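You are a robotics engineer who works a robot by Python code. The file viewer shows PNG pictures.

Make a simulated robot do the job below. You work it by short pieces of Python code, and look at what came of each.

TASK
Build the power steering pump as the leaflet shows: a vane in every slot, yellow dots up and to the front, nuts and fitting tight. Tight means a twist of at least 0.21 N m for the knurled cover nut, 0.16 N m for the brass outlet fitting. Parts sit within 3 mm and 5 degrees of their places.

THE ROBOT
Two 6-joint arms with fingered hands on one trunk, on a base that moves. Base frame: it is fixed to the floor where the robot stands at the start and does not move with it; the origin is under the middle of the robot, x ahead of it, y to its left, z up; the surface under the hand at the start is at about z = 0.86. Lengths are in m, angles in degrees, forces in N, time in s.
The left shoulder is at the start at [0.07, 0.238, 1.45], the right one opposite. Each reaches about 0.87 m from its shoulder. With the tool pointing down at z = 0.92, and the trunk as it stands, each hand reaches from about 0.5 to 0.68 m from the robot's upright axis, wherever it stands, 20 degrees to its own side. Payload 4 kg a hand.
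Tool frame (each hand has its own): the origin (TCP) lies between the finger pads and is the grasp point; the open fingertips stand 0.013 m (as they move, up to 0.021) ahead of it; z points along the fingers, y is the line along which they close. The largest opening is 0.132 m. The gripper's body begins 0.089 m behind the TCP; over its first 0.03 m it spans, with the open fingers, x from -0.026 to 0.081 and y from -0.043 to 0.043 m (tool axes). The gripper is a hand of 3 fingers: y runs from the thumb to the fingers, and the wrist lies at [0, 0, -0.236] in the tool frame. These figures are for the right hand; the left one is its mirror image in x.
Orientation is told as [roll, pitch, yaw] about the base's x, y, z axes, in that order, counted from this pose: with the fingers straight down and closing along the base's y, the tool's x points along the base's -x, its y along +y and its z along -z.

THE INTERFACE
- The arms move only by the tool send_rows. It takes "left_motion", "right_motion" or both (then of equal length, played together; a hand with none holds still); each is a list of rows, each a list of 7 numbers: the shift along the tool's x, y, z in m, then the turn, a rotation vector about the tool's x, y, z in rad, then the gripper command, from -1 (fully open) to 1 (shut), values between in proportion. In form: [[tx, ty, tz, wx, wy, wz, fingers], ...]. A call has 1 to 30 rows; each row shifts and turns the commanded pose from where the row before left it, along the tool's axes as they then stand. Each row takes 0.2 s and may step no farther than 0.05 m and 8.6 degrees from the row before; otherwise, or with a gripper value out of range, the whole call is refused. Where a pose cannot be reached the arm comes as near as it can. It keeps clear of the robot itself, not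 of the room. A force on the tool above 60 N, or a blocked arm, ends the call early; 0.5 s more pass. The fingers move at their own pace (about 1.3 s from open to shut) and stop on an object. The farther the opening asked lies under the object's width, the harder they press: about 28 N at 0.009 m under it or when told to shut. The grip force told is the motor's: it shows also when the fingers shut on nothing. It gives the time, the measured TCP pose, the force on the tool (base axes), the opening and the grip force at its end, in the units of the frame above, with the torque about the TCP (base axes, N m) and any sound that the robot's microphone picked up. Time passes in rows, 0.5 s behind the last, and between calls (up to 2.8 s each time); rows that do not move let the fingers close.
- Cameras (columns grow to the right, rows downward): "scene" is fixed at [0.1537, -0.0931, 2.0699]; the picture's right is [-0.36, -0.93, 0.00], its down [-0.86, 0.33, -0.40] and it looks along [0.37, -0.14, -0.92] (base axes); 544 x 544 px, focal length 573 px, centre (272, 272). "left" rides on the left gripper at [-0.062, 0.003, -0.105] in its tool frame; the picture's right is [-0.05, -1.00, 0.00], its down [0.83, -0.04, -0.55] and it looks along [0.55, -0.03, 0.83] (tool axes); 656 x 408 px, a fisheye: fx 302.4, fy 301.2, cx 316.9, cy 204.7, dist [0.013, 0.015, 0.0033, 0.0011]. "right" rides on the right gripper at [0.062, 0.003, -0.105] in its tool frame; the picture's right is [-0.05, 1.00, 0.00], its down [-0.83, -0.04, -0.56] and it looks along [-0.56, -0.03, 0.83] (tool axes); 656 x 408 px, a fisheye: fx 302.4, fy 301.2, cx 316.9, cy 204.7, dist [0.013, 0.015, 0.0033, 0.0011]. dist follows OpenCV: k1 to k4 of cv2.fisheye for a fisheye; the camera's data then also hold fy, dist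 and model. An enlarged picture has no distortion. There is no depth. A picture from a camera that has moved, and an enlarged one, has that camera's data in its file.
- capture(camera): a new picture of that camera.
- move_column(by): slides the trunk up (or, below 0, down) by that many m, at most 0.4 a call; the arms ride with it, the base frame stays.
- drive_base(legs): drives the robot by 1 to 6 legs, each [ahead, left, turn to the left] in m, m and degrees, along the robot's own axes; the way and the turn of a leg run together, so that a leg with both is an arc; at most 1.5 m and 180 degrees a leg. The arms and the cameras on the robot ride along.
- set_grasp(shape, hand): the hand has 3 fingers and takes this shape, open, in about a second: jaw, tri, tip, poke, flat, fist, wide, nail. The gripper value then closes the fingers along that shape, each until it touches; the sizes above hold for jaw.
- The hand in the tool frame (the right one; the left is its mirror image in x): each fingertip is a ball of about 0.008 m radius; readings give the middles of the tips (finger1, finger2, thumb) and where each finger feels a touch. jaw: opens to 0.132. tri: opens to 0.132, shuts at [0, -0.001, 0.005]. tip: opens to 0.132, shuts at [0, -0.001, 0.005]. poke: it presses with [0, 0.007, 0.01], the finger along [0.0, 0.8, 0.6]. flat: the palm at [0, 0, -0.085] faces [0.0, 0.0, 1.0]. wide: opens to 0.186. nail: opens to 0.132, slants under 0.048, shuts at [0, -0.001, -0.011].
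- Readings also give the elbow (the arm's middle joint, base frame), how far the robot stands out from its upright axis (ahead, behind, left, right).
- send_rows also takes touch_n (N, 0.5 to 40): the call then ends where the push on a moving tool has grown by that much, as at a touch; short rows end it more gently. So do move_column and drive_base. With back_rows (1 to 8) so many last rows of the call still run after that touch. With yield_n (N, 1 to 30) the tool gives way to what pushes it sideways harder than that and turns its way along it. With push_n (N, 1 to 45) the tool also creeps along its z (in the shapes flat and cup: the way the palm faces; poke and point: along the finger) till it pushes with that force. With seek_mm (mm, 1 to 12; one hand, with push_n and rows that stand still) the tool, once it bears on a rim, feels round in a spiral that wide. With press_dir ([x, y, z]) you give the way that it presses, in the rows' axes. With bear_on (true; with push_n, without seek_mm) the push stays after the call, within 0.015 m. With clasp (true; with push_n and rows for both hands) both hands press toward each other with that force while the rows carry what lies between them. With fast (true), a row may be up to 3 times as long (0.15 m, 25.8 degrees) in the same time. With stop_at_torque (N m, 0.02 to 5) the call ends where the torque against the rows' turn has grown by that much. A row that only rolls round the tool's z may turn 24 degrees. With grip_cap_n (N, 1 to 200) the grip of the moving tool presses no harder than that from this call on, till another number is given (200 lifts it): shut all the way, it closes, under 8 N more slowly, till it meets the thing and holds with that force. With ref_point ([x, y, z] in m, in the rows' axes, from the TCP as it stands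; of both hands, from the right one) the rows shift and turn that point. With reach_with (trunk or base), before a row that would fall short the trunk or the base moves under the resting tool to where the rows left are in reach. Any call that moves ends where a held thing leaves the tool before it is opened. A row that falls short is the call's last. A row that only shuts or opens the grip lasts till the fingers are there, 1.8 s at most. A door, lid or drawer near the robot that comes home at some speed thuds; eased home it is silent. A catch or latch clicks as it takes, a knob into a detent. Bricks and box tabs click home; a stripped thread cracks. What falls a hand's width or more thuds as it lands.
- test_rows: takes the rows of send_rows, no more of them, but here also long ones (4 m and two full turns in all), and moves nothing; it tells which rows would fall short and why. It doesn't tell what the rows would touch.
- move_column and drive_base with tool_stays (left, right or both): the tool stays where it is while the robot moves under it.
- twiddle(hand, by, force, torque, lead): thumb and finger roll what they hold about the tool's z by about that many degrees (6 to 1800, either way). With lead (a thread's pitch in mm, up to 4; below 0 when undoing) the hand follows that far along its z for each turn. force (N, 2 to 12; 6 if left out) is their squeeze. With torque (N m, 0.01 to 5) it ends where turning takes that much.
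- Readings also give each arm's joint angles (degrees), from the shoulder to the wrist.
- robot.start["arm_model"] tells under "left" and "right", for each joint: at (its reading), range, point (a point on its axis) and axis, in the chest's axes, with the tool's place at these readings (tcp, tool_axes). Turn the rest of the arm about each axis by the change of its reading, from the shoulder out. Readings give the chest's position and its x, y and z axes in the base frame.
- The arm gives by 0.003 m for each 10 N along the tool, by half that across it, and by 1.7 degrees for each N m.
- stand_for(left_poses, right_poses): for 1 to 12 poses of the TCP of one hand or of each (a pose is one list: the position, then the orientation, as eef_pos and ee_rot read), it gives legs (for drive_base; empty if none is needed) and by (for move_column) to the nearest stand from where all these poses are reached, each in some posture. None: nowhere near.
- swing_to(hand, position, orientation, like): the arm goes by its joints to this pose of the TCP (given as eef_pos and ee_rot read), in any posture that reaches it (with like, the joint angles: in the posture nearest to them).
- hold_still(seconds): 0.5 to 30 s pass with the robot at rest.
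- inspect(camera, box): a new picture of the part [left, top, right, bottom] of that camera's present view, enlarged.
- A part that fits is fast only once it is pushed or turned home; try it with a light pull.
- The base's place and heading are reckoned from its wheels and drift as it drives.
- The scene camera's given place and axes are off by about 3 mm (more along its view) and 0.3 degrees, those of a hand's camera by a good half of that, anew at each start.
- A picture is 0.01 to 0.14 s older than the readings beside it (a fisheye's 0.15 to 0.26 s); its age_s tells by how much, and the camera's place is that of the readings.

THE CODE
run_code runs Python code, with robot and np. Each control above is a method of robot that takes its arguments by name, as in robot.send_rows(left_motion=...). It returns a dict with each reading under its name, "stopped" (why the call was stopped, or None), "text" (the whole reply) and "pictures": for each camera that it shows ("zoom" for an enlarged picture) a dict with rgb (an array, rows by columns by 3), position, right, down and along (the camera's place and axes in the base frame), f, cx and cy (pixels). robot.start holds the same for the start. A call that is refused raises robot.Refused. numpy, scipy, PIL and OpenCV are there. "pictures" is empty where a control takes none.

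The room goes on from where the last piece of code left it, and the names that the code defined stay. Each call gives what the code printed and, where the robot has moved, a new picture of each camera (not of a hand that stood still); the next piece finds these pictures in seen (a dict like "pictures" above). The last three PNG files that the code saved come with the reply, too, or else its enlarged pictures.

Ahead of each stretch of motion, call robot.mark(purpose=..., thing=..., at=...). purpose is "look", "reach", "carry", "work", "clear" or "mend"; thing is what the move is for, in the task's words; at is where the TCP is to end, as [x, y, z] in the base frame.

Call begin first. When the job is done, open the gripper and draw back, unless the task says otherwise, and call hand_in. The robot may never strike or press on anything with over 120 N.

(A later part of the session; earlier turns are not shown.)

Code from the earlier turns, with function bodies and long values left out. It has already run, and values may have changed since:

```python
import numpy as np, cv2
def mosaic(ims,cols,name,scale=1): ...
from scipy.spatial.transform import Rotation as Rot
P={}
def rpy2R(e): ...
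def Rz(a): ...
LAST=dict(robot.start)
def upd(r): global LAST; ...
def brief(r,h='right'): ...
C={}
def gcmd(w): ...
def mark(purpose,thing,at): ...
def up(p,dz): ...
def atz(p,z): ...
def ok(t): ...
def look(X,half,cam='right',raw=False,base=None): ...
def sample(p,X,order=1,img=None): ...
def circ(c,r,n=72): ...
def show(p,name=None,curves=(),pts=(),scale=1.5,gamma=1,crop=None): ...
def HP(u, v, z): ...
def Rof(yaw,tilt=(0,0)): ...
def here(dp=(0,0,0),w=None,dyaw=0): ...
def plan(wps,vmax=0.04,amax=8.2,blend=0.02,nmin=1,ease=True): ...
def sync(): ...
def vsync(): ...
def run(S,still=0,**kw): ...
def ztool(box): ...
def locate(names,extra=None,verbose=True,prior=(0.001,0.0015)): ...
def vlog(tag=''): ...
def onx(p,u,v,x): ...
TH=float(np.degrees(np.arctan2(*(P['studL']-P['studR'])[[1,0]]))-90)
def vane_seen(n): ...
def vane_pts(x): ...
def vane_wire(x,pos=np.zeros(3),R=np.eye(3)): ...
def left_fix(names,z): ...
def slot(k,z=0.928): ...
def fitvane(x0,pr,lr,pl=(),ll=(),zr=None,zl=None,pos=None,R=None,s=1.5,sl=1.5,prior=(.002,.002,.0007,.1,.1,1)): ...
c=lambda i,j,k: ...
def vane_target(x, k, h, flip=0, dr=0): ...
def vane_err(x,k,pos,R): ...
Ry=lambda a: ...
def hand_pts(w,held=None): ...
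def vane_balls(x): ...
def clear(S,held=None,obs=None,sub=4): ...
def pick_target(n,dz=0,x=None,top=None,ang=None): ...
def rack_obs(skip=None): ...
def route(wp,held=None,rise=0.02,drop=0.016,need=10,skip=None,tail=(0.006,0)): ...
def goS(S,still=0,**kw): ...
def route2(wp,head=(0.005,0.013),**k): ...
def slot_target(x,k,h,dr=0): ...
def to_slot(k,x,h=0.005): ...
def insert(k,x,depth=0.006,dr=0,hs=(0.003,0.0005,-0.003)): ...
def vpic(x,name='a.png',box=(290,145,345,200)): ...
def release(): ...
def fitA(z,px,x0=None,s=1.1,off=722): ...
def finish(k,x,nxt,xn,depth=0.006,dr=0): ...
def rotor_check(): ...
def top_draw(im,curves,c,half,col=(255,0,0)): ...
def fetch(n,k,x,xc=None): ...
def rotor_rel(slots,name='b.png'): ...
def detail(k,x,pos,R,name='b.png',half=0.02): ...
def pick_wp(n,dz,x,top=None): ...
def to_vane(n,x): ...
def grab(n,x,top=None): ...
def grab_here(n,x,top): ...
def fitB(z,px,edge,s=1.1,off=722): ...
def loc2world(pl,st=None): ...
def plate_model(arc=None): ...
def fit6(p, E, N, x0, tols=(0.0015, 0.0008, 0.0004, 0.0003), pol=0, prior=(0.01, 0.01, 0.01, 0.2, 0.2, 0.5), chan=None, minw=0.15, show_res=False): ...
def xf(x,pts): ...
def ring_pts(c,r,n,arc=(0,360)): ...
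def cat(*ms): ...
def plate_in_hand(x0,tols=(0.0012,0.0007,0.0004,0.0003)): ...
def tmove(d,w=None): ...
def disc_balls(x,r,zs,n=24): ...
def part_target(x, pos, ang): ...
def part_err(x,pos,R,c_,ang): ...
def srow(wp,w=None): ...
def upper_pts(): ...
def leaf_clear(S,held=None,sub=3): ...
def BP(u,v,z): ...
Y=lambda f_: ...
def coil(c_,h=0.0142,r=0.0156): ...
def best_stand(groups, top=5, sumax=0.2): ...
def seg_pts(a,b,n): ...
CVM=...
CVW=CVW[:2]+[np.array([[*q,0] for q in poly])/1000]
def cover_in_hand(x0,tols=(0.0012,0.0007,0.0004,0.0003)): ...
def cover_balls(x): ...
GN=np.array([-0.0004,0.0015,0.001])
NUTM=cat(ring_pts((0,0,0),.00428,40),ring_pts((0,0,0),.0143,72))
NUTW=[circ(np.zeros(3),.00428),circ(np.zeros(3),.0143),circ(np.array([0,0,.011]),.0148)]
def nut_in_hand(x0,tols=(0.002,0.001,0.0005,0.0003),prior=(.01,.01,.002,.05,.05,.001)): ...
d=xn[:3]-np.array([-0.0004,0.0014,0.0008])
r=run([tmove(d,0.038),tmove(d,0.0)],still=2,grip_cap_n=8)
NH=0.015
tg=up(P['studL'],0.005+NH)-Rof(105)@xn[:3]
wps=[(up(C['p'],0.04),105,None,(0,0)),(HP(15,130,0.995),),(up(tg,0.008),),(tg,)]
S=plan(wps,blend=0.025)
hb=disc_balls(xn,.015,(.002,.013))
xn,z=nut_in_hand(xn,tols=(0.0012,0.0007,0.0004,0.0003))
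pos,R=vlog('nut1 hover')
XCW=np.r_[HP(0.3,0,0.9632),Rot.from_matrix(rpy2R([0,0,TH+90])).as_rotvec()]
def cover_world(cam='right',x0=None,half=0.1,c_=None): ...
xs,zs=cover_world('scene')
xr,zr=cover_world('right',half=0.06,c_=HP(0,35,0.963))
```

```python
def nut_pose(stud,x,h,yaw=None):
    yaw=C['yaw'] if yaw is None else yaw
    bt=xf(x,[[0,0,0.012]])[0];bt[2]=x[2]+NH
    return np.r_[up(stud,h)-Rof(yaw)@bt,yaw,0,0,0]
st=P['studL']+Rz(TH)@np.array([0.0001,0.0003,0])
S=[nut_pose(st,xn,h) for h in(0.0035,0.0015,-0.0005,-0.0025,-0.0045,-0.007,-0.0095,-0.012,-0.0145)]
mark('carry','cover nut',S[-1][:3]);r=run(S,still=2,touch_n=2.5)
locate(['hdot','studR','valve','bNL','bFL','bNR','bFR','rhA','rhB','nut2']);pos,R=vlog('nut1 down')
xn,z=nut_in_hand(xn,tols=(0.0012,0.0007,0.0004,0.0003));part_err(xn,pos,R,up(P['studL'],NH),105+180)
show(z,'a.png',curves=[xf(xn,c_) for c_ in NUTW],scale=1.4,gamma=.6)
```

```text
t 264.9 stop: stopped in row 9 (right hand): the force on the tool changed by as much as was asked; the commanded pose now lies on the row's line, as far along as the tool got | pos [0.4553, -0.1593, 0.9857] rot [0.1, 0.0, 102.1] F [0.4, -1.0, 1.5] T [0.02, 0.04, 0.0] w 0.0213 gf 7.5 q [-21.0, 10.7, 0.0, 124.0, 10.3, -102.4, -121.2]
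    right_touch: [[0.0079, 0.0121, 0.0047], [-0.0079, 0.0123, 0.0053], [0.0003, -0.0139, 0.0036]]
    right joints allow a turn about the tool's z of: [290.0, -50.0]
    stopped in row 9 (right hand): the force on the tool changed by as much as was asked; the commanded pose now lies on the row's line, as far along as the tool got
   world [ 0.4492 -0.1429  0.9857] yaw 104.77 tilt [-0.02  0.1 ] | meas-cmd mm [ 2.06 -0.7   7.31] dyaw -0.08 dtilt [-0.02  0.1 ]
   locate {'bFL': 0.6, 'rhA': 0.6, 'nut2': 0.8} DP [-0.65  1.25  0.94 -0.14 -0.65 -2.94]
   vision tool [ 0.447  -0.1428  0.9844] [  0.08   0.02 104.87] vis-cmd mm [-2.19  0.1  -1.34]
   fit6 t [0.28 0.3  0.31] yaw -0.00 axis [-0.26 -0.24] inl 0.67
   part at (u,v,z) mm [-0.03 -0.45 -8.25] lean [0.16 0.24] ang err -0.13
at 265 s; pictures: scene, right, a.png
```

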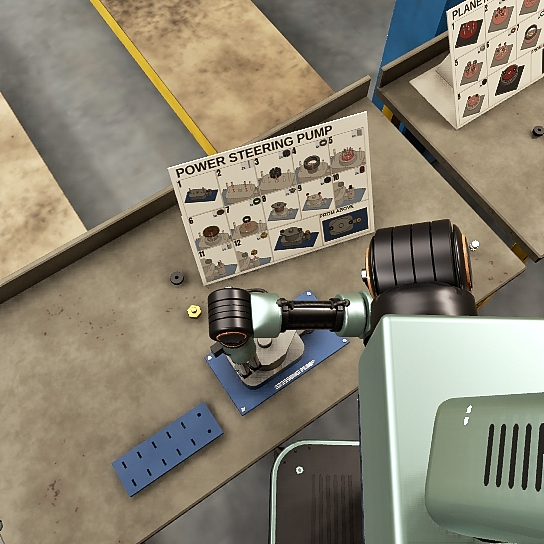

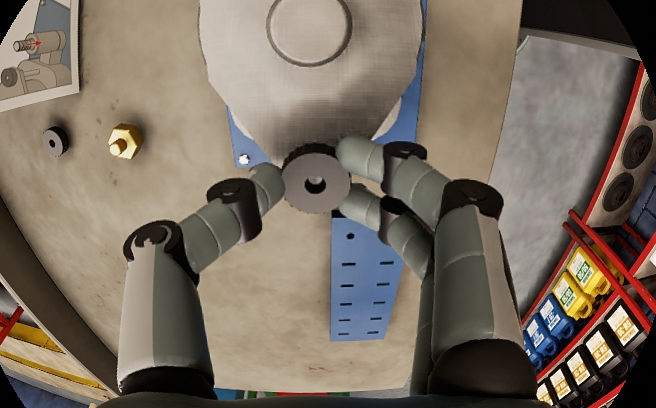

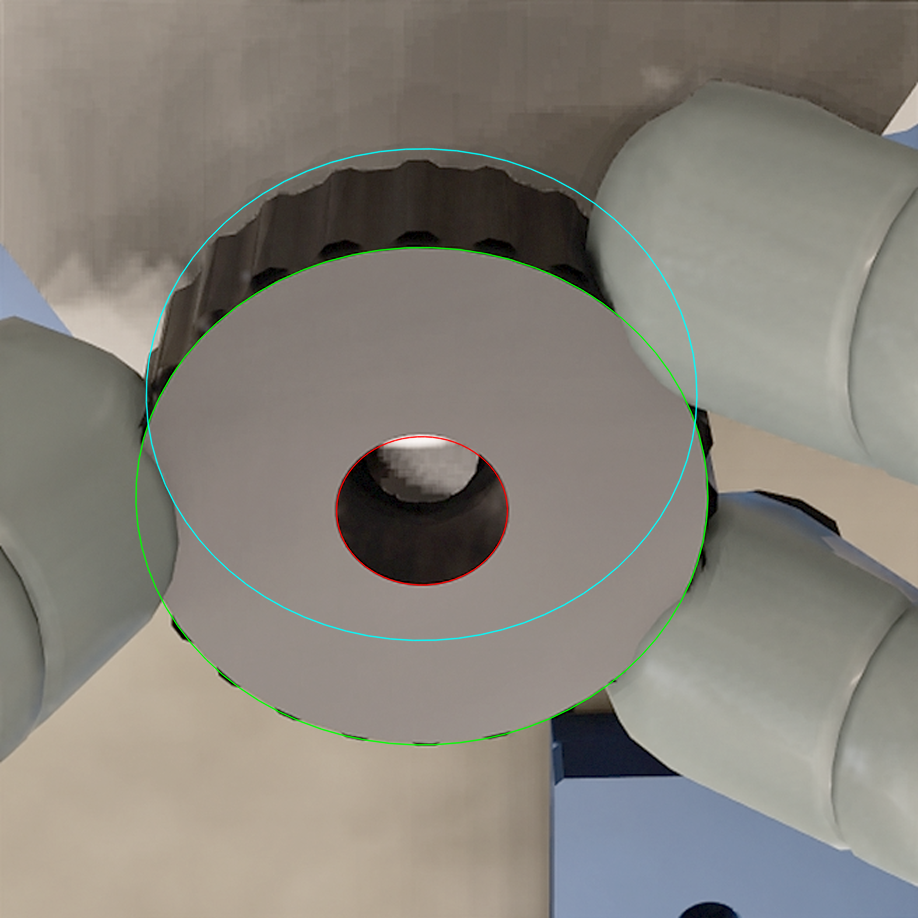

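```python
def nut_state(stud):
    global xn
    locate(['hdot','studR','studL','valve','bNL','bFL','bNR','bFR','rhA','rhB','nut2'] if stud is P['studL'] else ['hdot','valve','bNL','bFL','bNR','bFR','rhA','rhB']);pos,R=vsync()
    z=ztool([255,115,385,245]);best=None
    for dz in(-0.002,0,0.002,0.004):
        x0=np.r_[R.T@(up(stud,0.005-dz)-pos),0,0,0]
        x,g=fit6(z,*NUTM,x0,tols=(0.0012,0.0007,0.0004,0.0003),pol=np.r_[np.zeros(40),np.zeros(72)],prior=(.0005,.0005,.003,.005,.005,.001))
        if best is None or g.mean()>best[1]: best=(x,g.mean())
    xn=best[0];top=R@xn[:3]+pos;print('   nut top z %.4f'%top[2],'off stud',(Rz(-TH)@(top-stud)*1000).round(2)[:2],'in tool',(xn[:3]*1000).round(2))
    show(z,'a.png',curves=[xf(xn,c_) for c_ in NUTW],scale=1.4,gamma=.6);return top
mark('work','cover nut',up(C['p'],-0.00125))
r=upd(robot.twiddle(hand='right',by=360,force=8,torque=0.3,lead=1.25));brief(r);print(r['right_fingertips'])
sync();top=nut_state(P['studL'])
```

```text
t 283.9 stop: None | pos [0.4547, -0.1595, 0.9845] rot [0.0, 0.1, -78.1] F [0.4, 0.0, 0.4] T [0.01, 0.02, -0.02] w 0.0294 gf 0.1 q [-21.2, 10.5, 0.0, 124.0, 10.0, -102.1, 58.8]
    fingers rolled: 360.0
    strokes: 3
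[[0.0125, 0.0225, 0.0051], [-0.0126, 0.0237, 0.0061], [0.0001, -0.0242, 0.0041]]
   locate {'studR': 0.4, 'bNL': 0.7, 'bFL': 1.0, 'bNR': 0.6, 'bFR': 0.8, 'nut2': 0.5} DP [-0.9   0.33 -1.2  -0.43  0.44  0.15]
   vision tool [ 0.4462 -0.1426  0.9835] [ -0.03   0.16 -75.34] vis-cmd mm [-2.35  0.54 -1.01]
   fit6 t [0.06 0.37 0.85] yaw -0.00 axis [0.04 0.08] inl 0.83
   fit6 t [0.06 0.37 0.85] yaw -0.00 axis [0.04 0.08] inl 0.83
   fit6 t [0.06 0.37 0.85] yaw -0.00 axis [0.03 0.08] inl 0.83
   fit6 t [0.06 0.37 0.86] yaw -0.00 axis [0.02 0.08] inl 0.83
   nut top z 0.9826 off stud [-0.05  0.28] in tool [0.06 0.37 0.85]
at 284 s; pictures: scene, right, a.png
```

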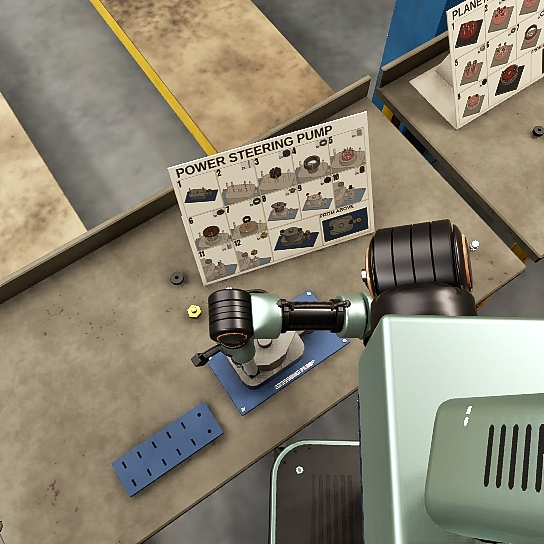

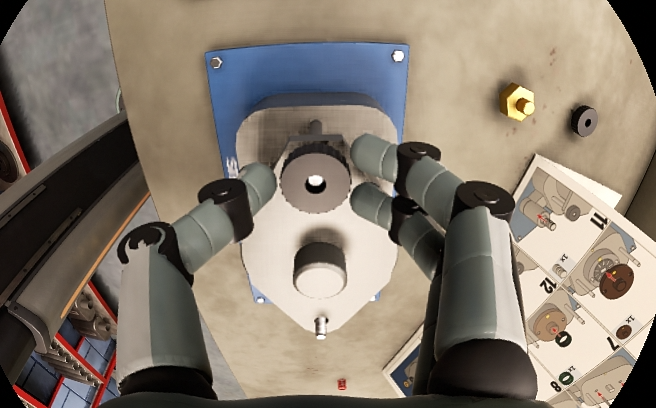

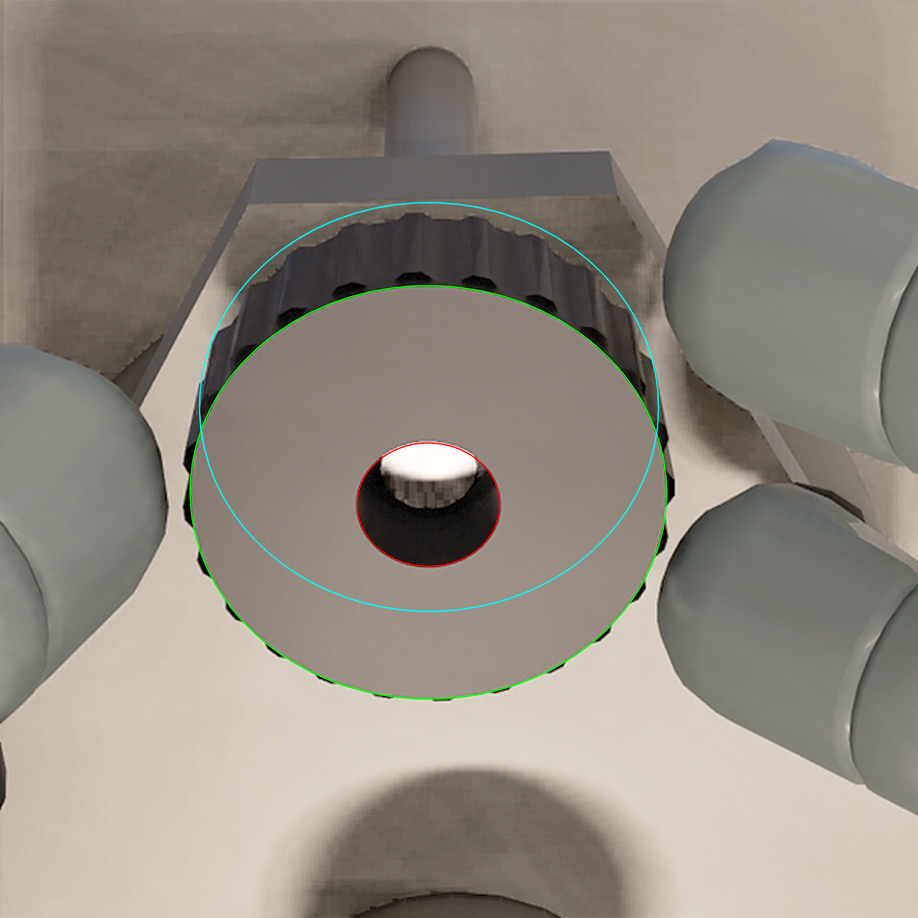

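```python
zt=ztool([170,120,470,260])
show(zt,'a.png',scale=2,gamma=.6)
print(zt['rgb'].shape)
```

```text
(656, 656, 3)
at 284 s; pictures: a.png
```

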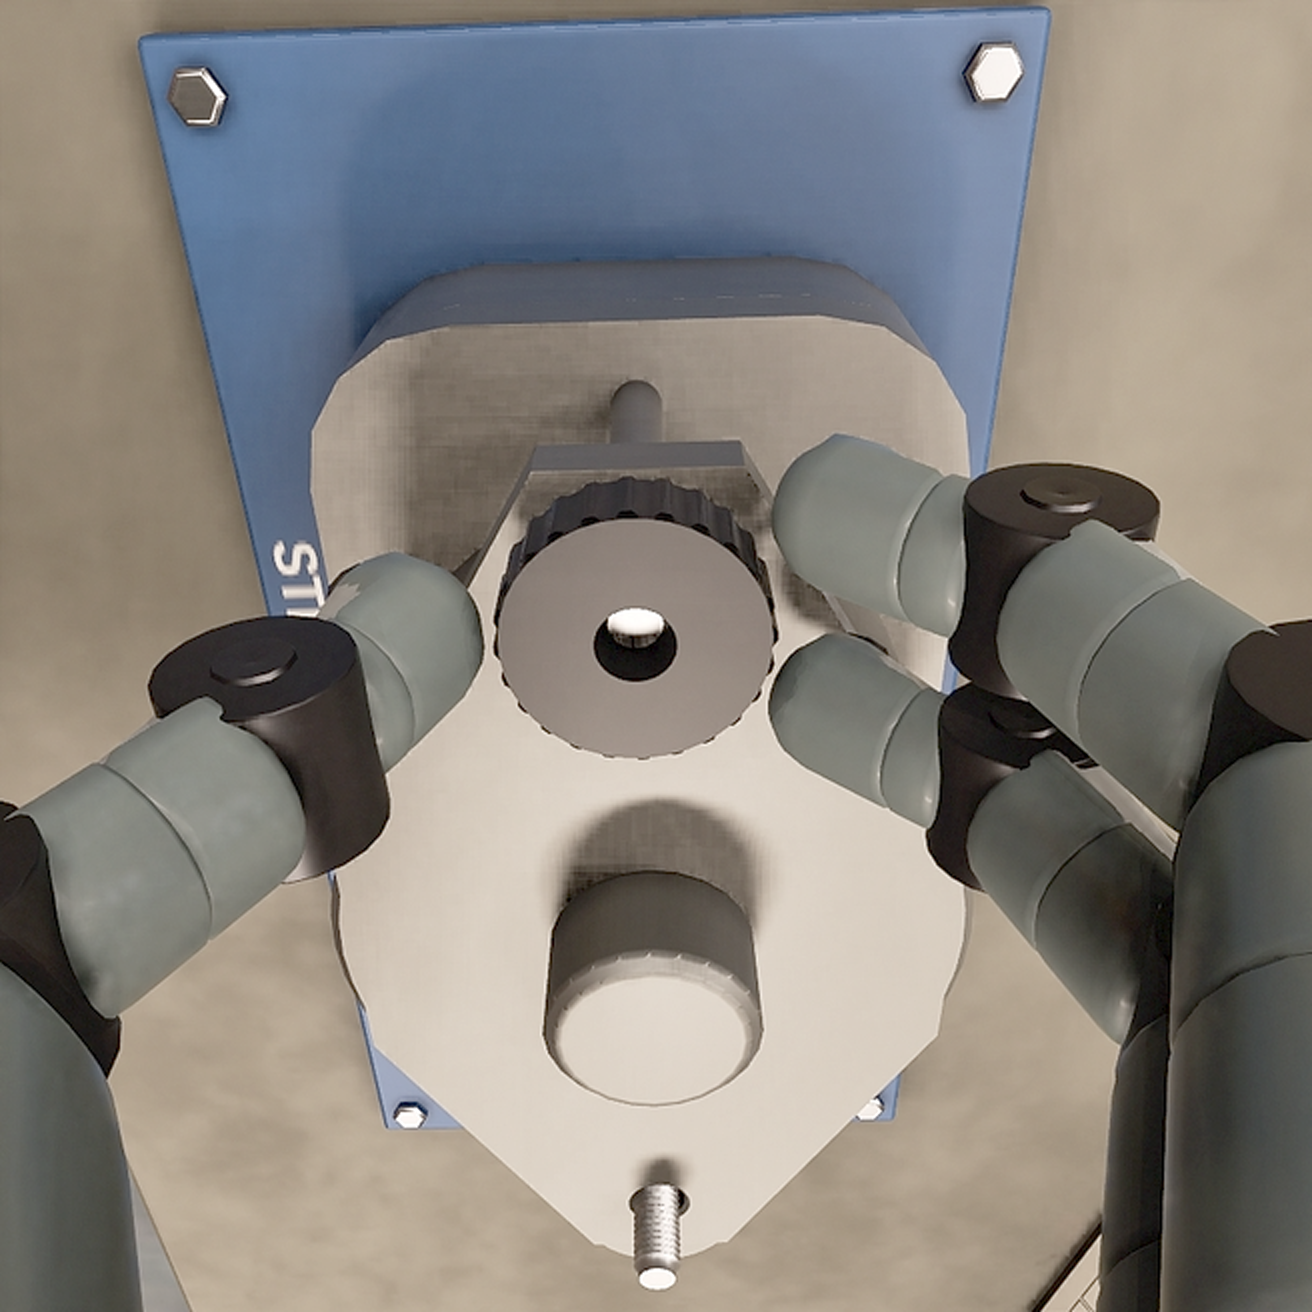

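```python
for nm,x_,qs in(('f1',0.0215,[(1062,503),(966,505),(1158,505),(1060,464)]),('f2',-0.0025,[(1020,718),(942,718)]),('th',0.0105,[(254,668),(150,684),(358,655),(260,617)])):
    print(nm,[(onx(zt,q[0]/2,q[1]/2,x_)*1000).round(1)[1:] for q in qs])
print('nail th',(onx(zt,345/2,570/2,0.004)*1000).round(1),'f1',(onx(zt,838/2,434/2,0.017)*1000).round(1))
```

```text
f1 [array([ 36.1, -16.2]), array([ 28.5, -15.7]), array([ 43.3, -17.5]), array([38.3, -8.1])]
f2 [array([ 37. , -11.7]), array([ 29.7, -11.1])]
th [array([-32. , -17.9]), array([-40.5, -19.8]), array([-23.2, -16.5]), array([-34. ,  -8.6])]
nail th [  4.  -31.9  13.8] f1 [17.  22.4 13.6]
at 284 s; pictures: none, as the robot has not moved
```

```python
def q7(): return LAST['right_joint angles'][6]
def roll_rows(deg,g,dz=0,step=23.9,ease=True):
    n=int(np.ceil(abs(deg)/step+(0.9 if ease else 0)));w=np.ones(n)
    if ease and n>2: w[0]=.6;w[-1]=.5
    w/=w.sum();return [[0,0,float(dz*a),0,0,float(np.radians(deg)*a),g] for a in w]
def raw(rows,**kw):
    y0=C['yaw'];q0=q7();r=upd(robot.send_rows(right_motion=rows,**kw));brief(r)
    if 'right_mean force' in r: print('    meanF',r['right_mean force'])
    C['yaw']=y0-(q7()-q0);C['w']=(1-rows[-1][6])*0.066;sync();return r
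def back(w,to=-162,dz=0,dxy=(0,0)):
    rows=[[0,0,0,0,0,0,gcmd(w)]] if C['w']<w-0.003 and LAST['right_gripper_force']>1 else []
    rr=roll_rows(to-q7(),gcmd(w),dz);rr[0][0]+=dxy[0];rr[0][1]+=dxy[1]
    return raw(rows+rr)
def stroke(deg,pitch,cap=8,tq=0.15,step=23.9):
    return raw([[0,0,0,0,0,0,1.0]]+roll_rows(deg,1.0,pitch*deg/360,step),grip_cap_n=cap,stop_at_torque=tq)
mark('work','cover nut',up(C['p'],-0.0044))
r=back(0.033)
r=stroke(162-q7(),0.0014)
top=nut_state(P['studL'])
```

```text
t 286.5 stop: None | pos [0.455, -0.1594, 0.9846] rot [0.0, 0.3, 143.1] F [0.1, -0.6, 0.8] T [-0.01, 0.0, -0.04] w 0.0313 gf 0.0 q [-21.0, 10.1, 0.0, 123.9, 9.3, -102.4, -162.6]
    right joints allow a turn about the tool's z of: [330.0, -10.0]
t 291.0 stop: None | pos [0.4537, -0.1589, 0.985] rot [-0.1, -0.1, 178.2] F [1.0, 2.4, 0.3] T [0.0, 0.01, 0.03] w 0.0203 gf 7.7 q [-21.2, 10.4, 0.0, 123.9, 9.9, -101.9, 162.4]
    right_touch: [[0.0085, 0.0132, 0.005], [-0.0076, 0.0122, 0.005], [-0.0004, -0.014, 0.0042]]
    right joints allow a turn about the tool's z of: [10.0, -330.0]
   locate {'studL': 0.1} DP [-1.1  -0.02 -0.    0.01 -0.31 -0.03]
   vision tool [ 0.4471 -0.1422  0.9831] [  -0.11    0.03 -179.08] vis-cmd mm [-0.51  0.44 -1.86]
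   fit6 t [0.46 0.62 0.84] yaw 0.00 axis [-0.09  0.13] inl 0.67
   fit6 t [0.46 0.62 0.84] yaw 0.00 axis [-0.08  0.13] inl 0.66
   fit6 t [0.45 0.62 0.85] yaw 0.00 axis [-0.09  0.14] inl 0.67
   fit6 t [0.44 0.61 0.87] yaw 0.00 axis [-0.12  0.13] inl 0.66
   nut top z 0.9823 off stud [ 0.8  -0.23] in tool [0.46 0.62 0.84]
at 291 s; pictures: scene, right, a.png
```

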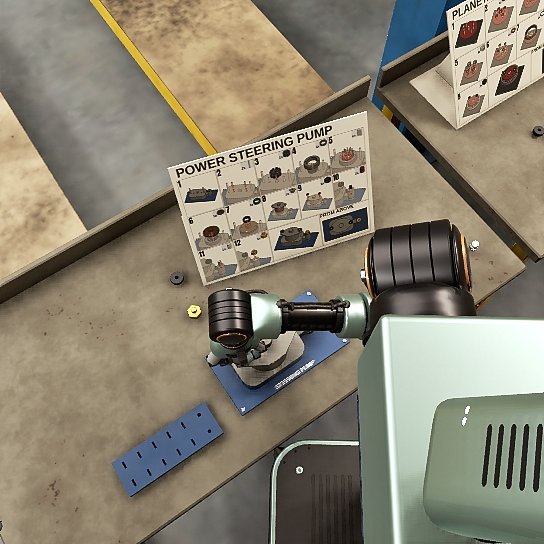

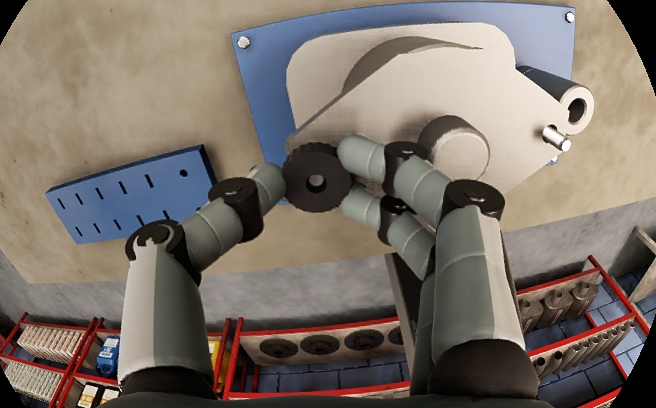

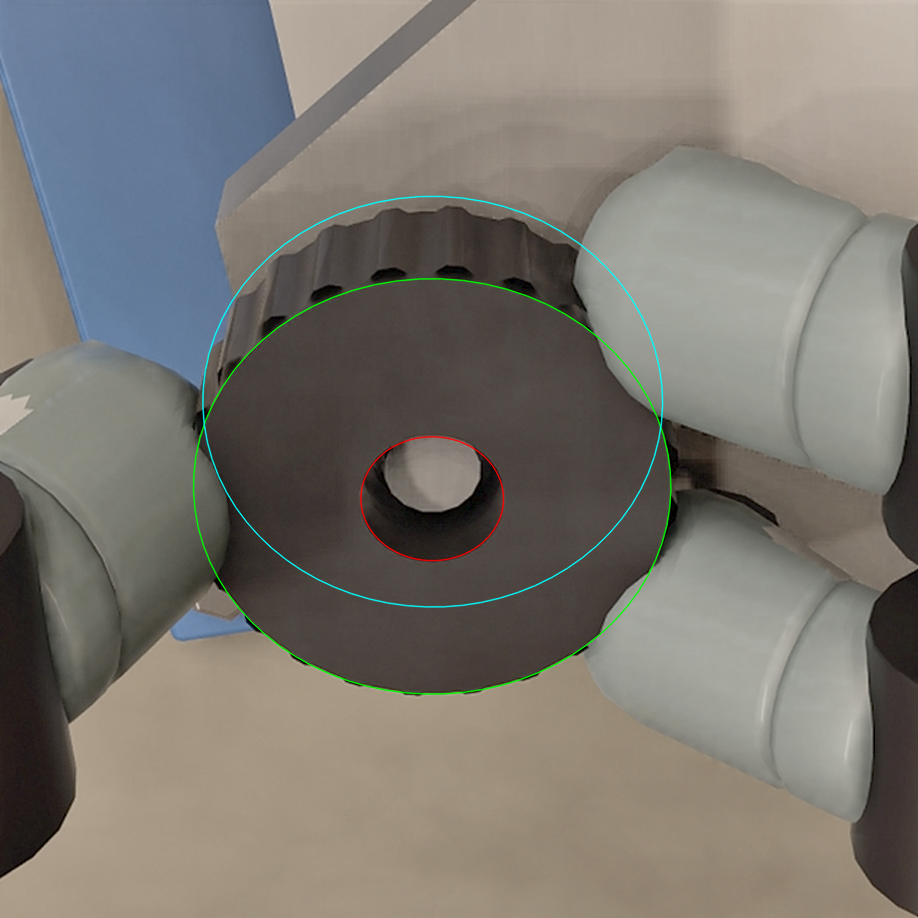

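```python
def nut_depth(x0=None):
    global xn
    z=ztool([255,115,385,245]);x,g=fit6(z,*NUTM,xn if x0 is None else x0,tols=(0.0015,0.0008,0.0004,0.0003),prior=(.003,.003,.002,.005,.005,.001));xn=x
    z2=ztool([300,167,334,201]);E_,N_=ring_pts((0,0,0),.00295,30,arc=(120,240));gg=np.log(z2['rgb'].astype(float).mean(2)+6);ds=np.arange(-0.001,0.008,0.00005);sc_=[]
    for d_ in ds:
        X=xf(x,E_+[0,0,d_]);sc_.append(np.nanmean(sample(z2,X-N_*0.0001,img=gg)-sample(z2,X+N_*0.0001,img=gg)))
    d_=ds[int(np.argmax(sc_))];print('   stud tip %.2f mm under the nut top'%(d_*1000),'nut in tool',(x[:3]*1000).round(2))
    mosaic([show(z,curves=[xf(x,c_) for c_ in NUTW[:2]],scale=1,gamma=.6),show(z2,curves=[xf(x,circ(np.array([0,0,d_]),.00295))],scale=1,gamma=.6)],2,'a.png');return d_
nut_depth()
for i in range(2):
    r=back(0.033);r=stroke(162-q7(),0.00125)
    if r['stopped']: break
nut_depth()
```

```text
fit6 t [0.47 0.61 0.81] yaw 0.00 axis [-0.06  0.21] inl 0.66
   stud tip 3.60 mm under the nut top nut in tool [0.47 0.61 0.81]
t 295.5 stop: None | pos [0.4551, -0.1607, 0.9838] rot [0.0, 0.2, 142.6] F [-0.1, 0.4, 0.6] T [-0.02, -0.02, -0.01] w 0.0311 gf 0.1 q [-21.1, 10.1, 0.0, 123.7, 9.4, -102.1, -162.2]
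    right joints allow a turn about the tool's z of: [330.0, -10.0]
t 299.9 stop: None | pos [0.4556, -0.1602, 0.9824] rot [0.0, -0.1, 178.4] F [-1.0, 1.2, -0.2] T [0.04, 0.02, 0.02] w 0.0206 gf 7.9 q [-21.0, 10.4, 0.0, 123.4, 10.1, -101.7, 162.2]
    right_touch: [[0.007, 0.0123, 0.0049], [-0.008, 0.0134, 0.0041], [-0.001, -0.0132, 0.004]]
    right joints allow a turn about the tool's z of: [10.0, -330.0]
t 304.3 stop: None | pos [0.4525, -0.1594, 0.9829] rot [-0.1, 0.1, 142.5] F [0.4, -0.5, -0.2] T [-0.02, -0.01, -0.01] w 0.0334 gf 0.0 q [-21.1, 10.1, 0.0, 123.5, 9.6, -101.8, -162.1]
    right joints allow a turn about the tool's z of: [330.0, -10.0]
t 309.1 stop: None | pos [0.4537, -0.1595, 0.9812] rot [0.1, 0.3, 178.7] F [3.3, -1.5, 1.5] T [-0.01, -0.01, 0.04] w 0.022 gf 7.7 q [-21.3, 9.7, 0.0, 123.4, 9.0, -101.5, 161.6]
    right_touch: [[0.0084, 0.0133, 0.0048], [-0.008, 0.0106, 0.0054], [0.0009, -0.0136, 0.0039]]
    right joints allow a turn about the tool's z of: [10.0, -330.0]
   fit6 t [ 0.76 -0.49  0.49] yaw 0.00 axis [ 0.02 -0.06] inl 0.68
   stud tip 1.30 mm under the nut top nut in tool [ 0.76 -0.49  0.49]
at 309 s; pictures: scene, right, a.png
```

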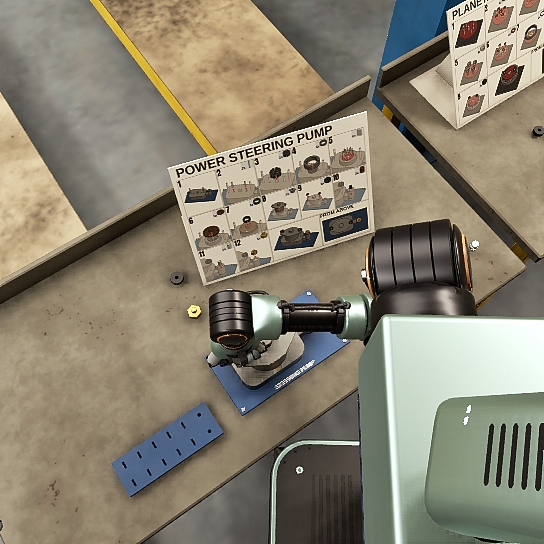

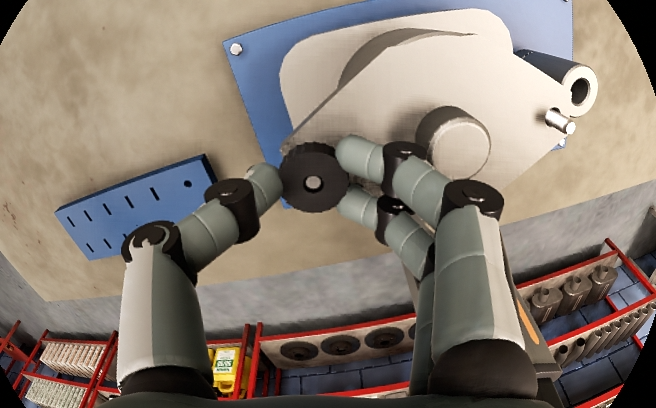

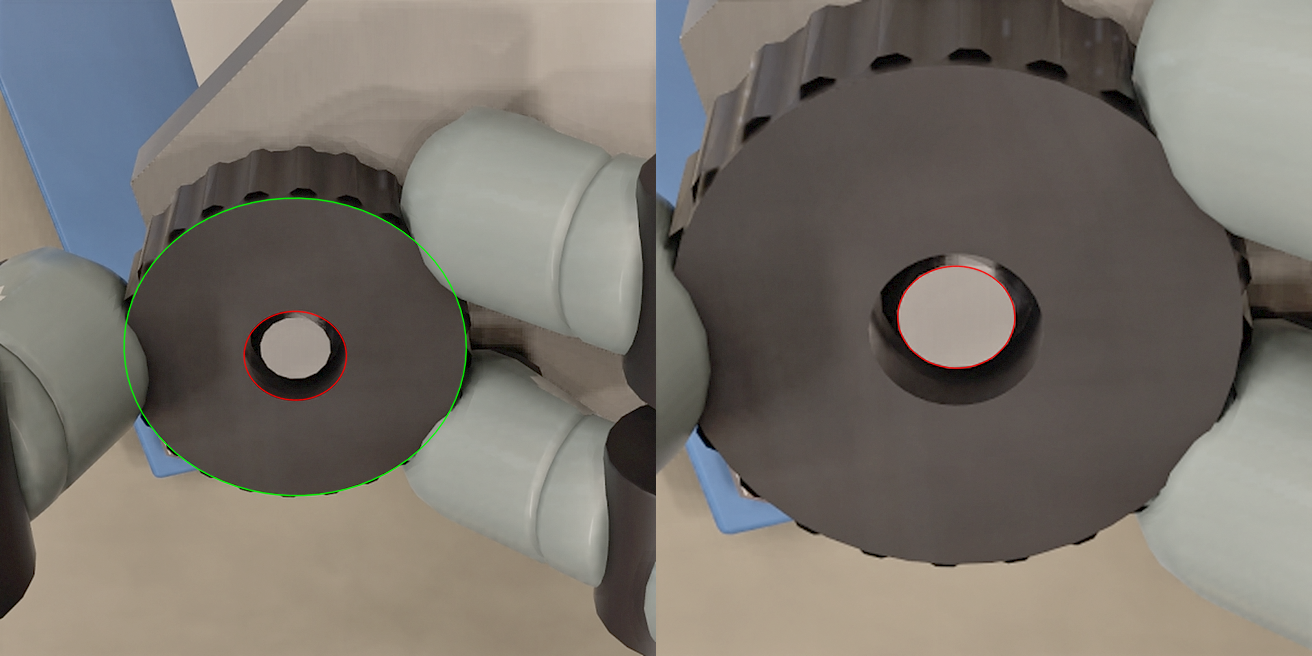

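```python
r=back(0.033,dxy=(0.0004,-0.0007))
q0=q7()
r=stroke(280,0.00125,cap=10,tq=0.12,step=10)
print('turned',q7()-q0);nut_depth()
```

```text
t 314.1 stop: None | pos [0.4541, -0.1585, 0.9816] rot [0.0, 0.0, 142.0] F [-0.1, 0.2, 0.1] T [-0.03, 0.0, -0.05] w 0.0318 gf 0.0 q [-21.0, 9.9, 0.0, 123.3, 9.3, -101.7, -161.7]
    right joints allow a turn about the tool's z of: [330.0, -10.0]
t 320.0 stop: stopped in row 22 (right hand): the torque grew by the amount asked; the commanded pose is now the measured one | pos [0.4542, -0.1605, 0.9809] rot [0.0, -0.3, -54.4] F [1.2, -1.9, 0.1] T [0.01, -0.03, 0.11] w 0.0201 gf 9.7 q [-21.4, 10.2, 0.0, 123.3, 9.4, -101.4, 34.9]
    right_touch: [[0.0079, 0.0147, 0.0049], [-0.009, 0.0128, 0.0051], [0.0006, -0.0132, 0.004]]
    right joints allow a turn about the tool's z of: [130.0, -200.0]
    stopped in row 22 (right hand): the torque grew by the amount asked; the commanded pose is now the measured one
turned 196.6
   fit6 t [ 1.7   1.   -0.15] yaw 0.00 axis [ 0.12 -0.09] inl 0.81
   stud tip 0.65 mm under the nut top nut in tool [ 1.7   1.   -0.15]
at 320 s; pictures: scene, right, a.png
```

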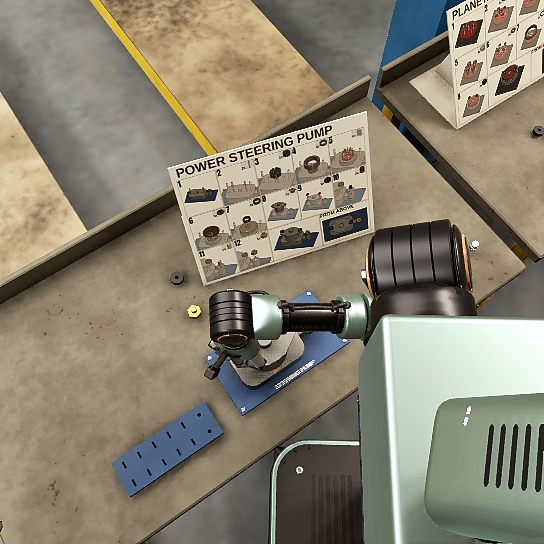

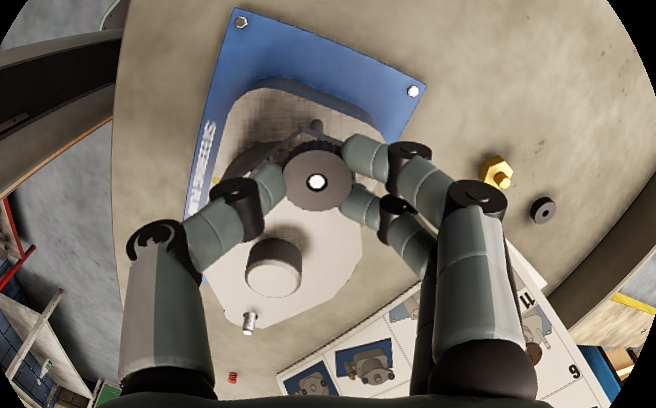

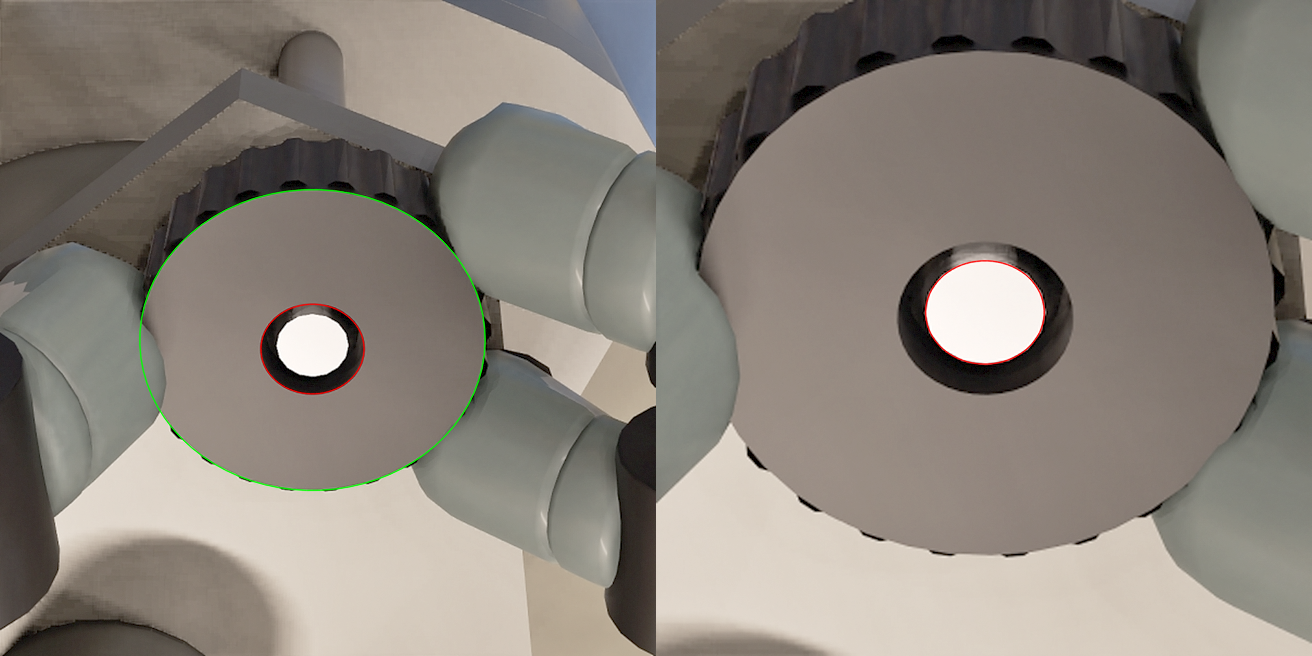

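```python
q0=q7()
r=raw([[0,0,0,0,0,0,1.0]]*2+roll_rows(78,1.0,0.0002,step=3,ease=False),grip_cap_n=22,stop_at_torque=0.2)
print('turned',q7()-q0);nut_depth()
```

```text
t 324.3 stop: stopped in row 11 (right hand): the torque grew by the amount asked; the commanded pose is now the measured one | pos [0.4532, -0.1621, 0.9806] rot [0.0, -0.2, -78.0] F [1.5, -2.3, -0.2] T [-0.03, -0.01, 0.27] w 0.0205 gf 22.3 q [-21.4, 9.8, 0.0, 123.2, 9.0, -101.4, 58.1]
    right_touch: [[0.009, 0.0138, 0.0054], [-0.0098, 0.0118, 0.0054], [0.0012, -0.0136, 0.0034]]
    right joints allow a turn about the tool's z of: [110.0, -230.0]
    stopped in row 11 (right hand): the torque grew by the amount asked; the commanded pose is now the measured one
turned 23.200000000000003
   fit6 t [ 1.66  1.09 -0.42] yaw 0.00 axis [ 0.2  -0.13] inl 0.82
   stud tip 0.55 mm under the nut top nut in tool [ 1.66  1.09 -0.42]
at 324 s; pictures: scene, right, a.png
```

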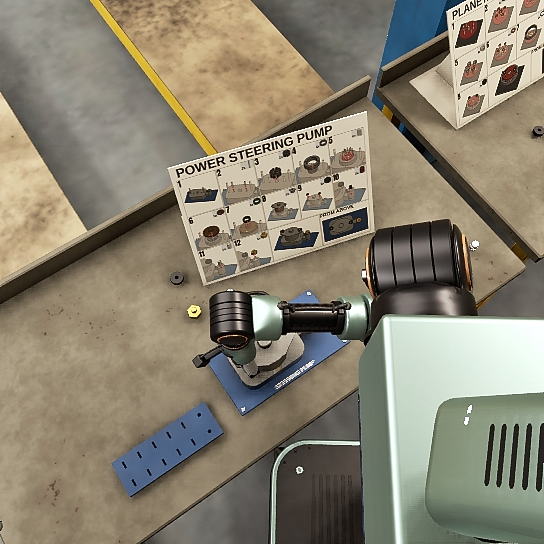

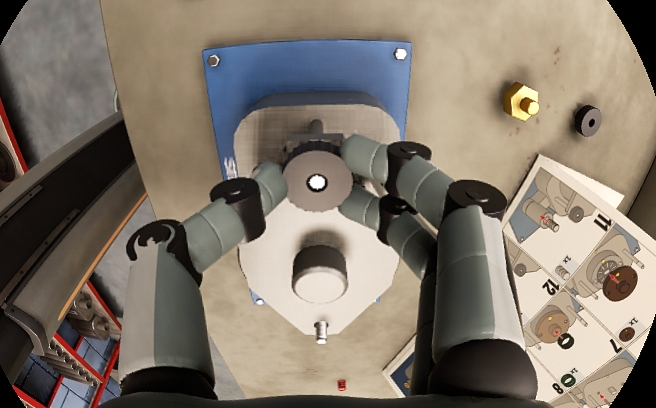

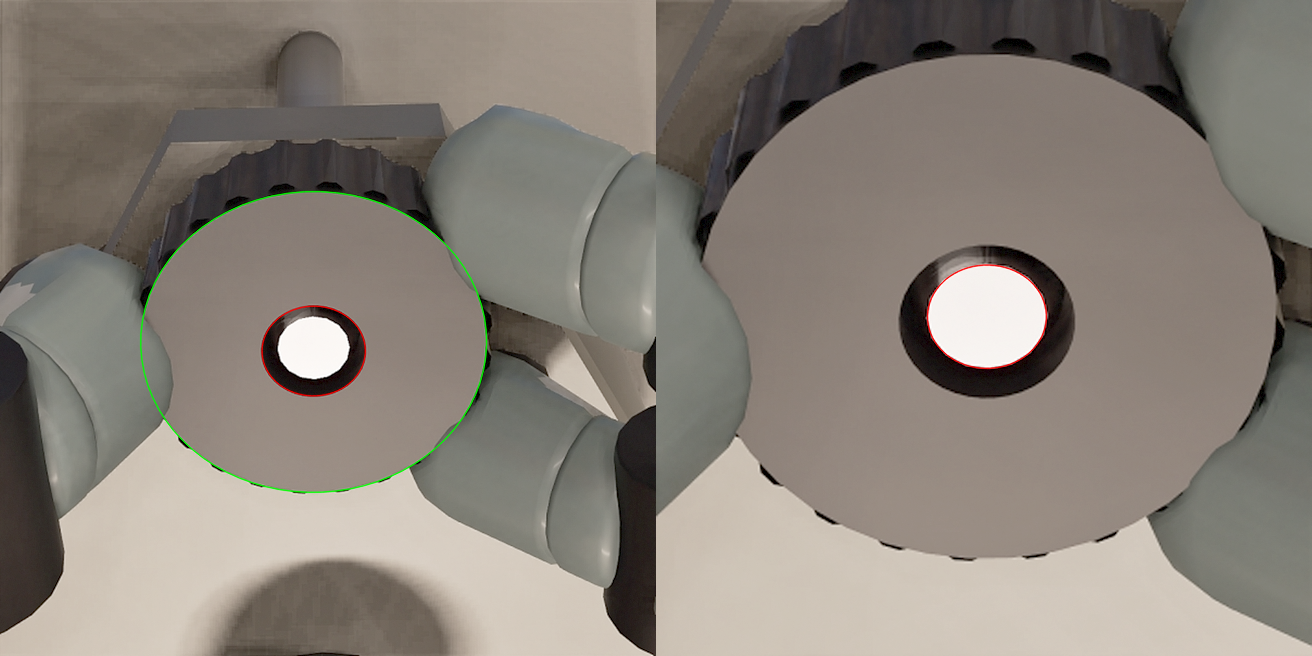

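```python
r=robot.capture(camera='right');print([k for k in r.keys()]);print(r['text'][:600])
```

```text
['stopped', 'text', 'taken', 'pictures']
taken
at 324 s; pictures: none, as the robot has not moved
```

```python
q0=q7()
r=raw(roll_rows(5,1.0,0,step=2.5,ease=False))
print('turned',q7()-q0);nut_depth()
```

```text
t 325.2 stop: None | pos [0.4531, -0.163, 0.9792] rot [0.0, -0.3, -83.0] F [-0.9, -2.9, 0.0] T [-0.02, -0.04, 0.2] w 0.0199 gf 22.0 q [-21.4, 9.9, 0.0, 123.2, 9.1, -101.5, 63.1]
    right_touch: [[0.0102, 0.0138, 0.0049], [-0.0072, 0.0123, 0.0051], [0.0006, -0.013, 0.0042]]
    right joints allow a turn about the tool's z of: [100.0, -230.0]
turned 5.0
   fit6 t [ 2.31  1.2  -0.4 ] yaw 0.00 axis [ 0.31 -0.09] inl 0.81
   stud tip 0.55 mm under the nut top nut in tool [ 2.31  1.2  -0.4 ]
at 325 s; pictures: scene, right, a.png
```

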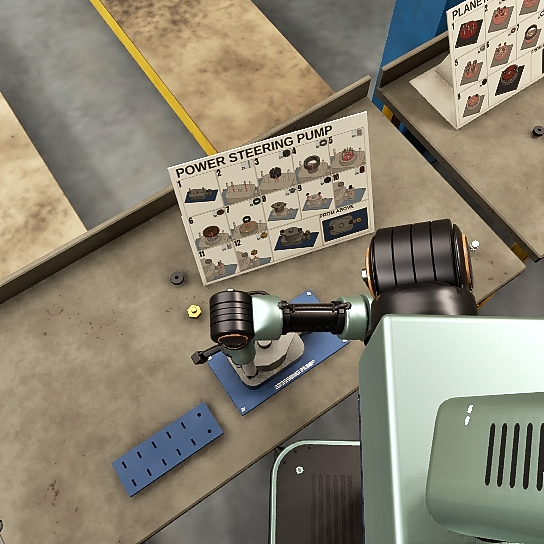

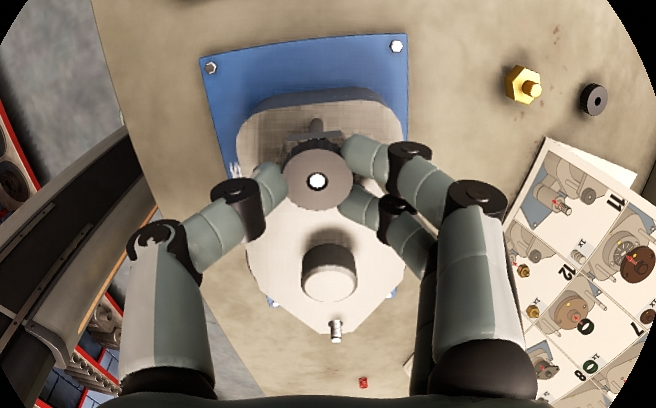

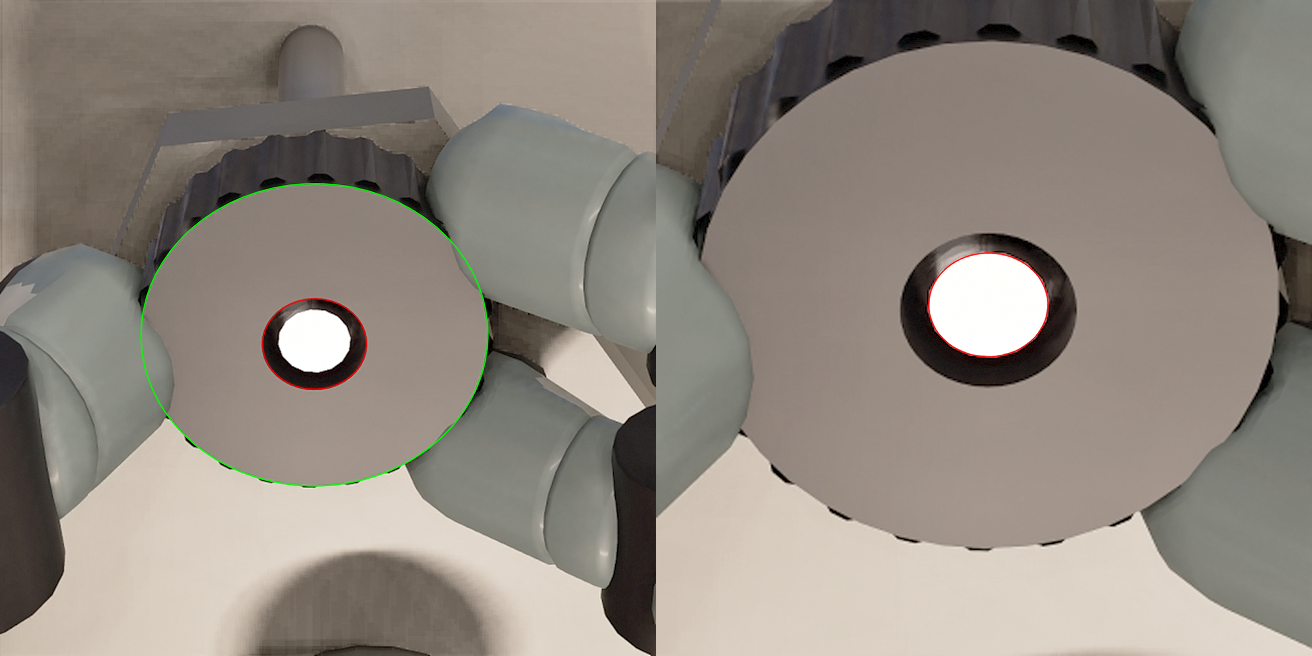

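```python
def rib_phase():
    z=ztool([265,125,375,235]);x,g=fit6(z,*NUTM,xn,tols=(0.0006,0.0004,0.0003),prior=(.003,.003,.002,.005,.005,.001))
    a=np.radians(np.arange(-30,30,0.25));X=xf(x,np.stack([.01465*np.cos(a),.01465*np.sin(a),0*a+0.0001],1));I=np.log(sample(z,X).mean(1)+6)
    ph=np.angle(((I.mean()-I)*np.exp(24j*a)).sum())/24;return np.degrees(ph)
p0=rib_phase();q0=q7()
r=raw(roll_rows(12,1.0,0,step=3,ease=False),grip_cap_n=28,stop_at_torque=0.24)
print('turned',q7()-q0);nut_depth();print('ribs',p0,rib_phase())
```

```text
fit6 t [ 2.34  1.21 -0.51] yaw 0.00 axis [ 0.26 -0.12] inl 0.82
t 326.5 stop: None | pos [0.4531, -0.1634, 0.9793] rot [0.0, -0.3, -94.9] F [-1.6, -6.6, 1.7] T [-0.02, -0.03, 0.36] w 0.0199 gf 27.7 q [-21.6, 10.1, 0.0, 123.2, 9.5, -101.3, 75.2]
    right_touch: [[0.0098, 0.014, 0.0055], [-0.0063, 0.0096, 0.0037], [0.0024, -0.013, 0.0036]]
    right joints allow a turn about the tool's z of: [90.0, -240.0]
turned 12.100000000000001
   fit6 t [ 4.15  1.4  -0.89] yaw 0.00 axis [0.26 0.  ] inl 0.81
   stud tip 0.50 mm under the nut top nut in tool [ 4.15  1.4  -0.89]
   fit6 t [ 4.17  1.44 -0.97] yaw -0.00 axis [0.24 0.06] inl 0.77
ribs 4.87691149106713 -1.8527093572203819
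at 326 s; pictures: scene, right, a.png
```

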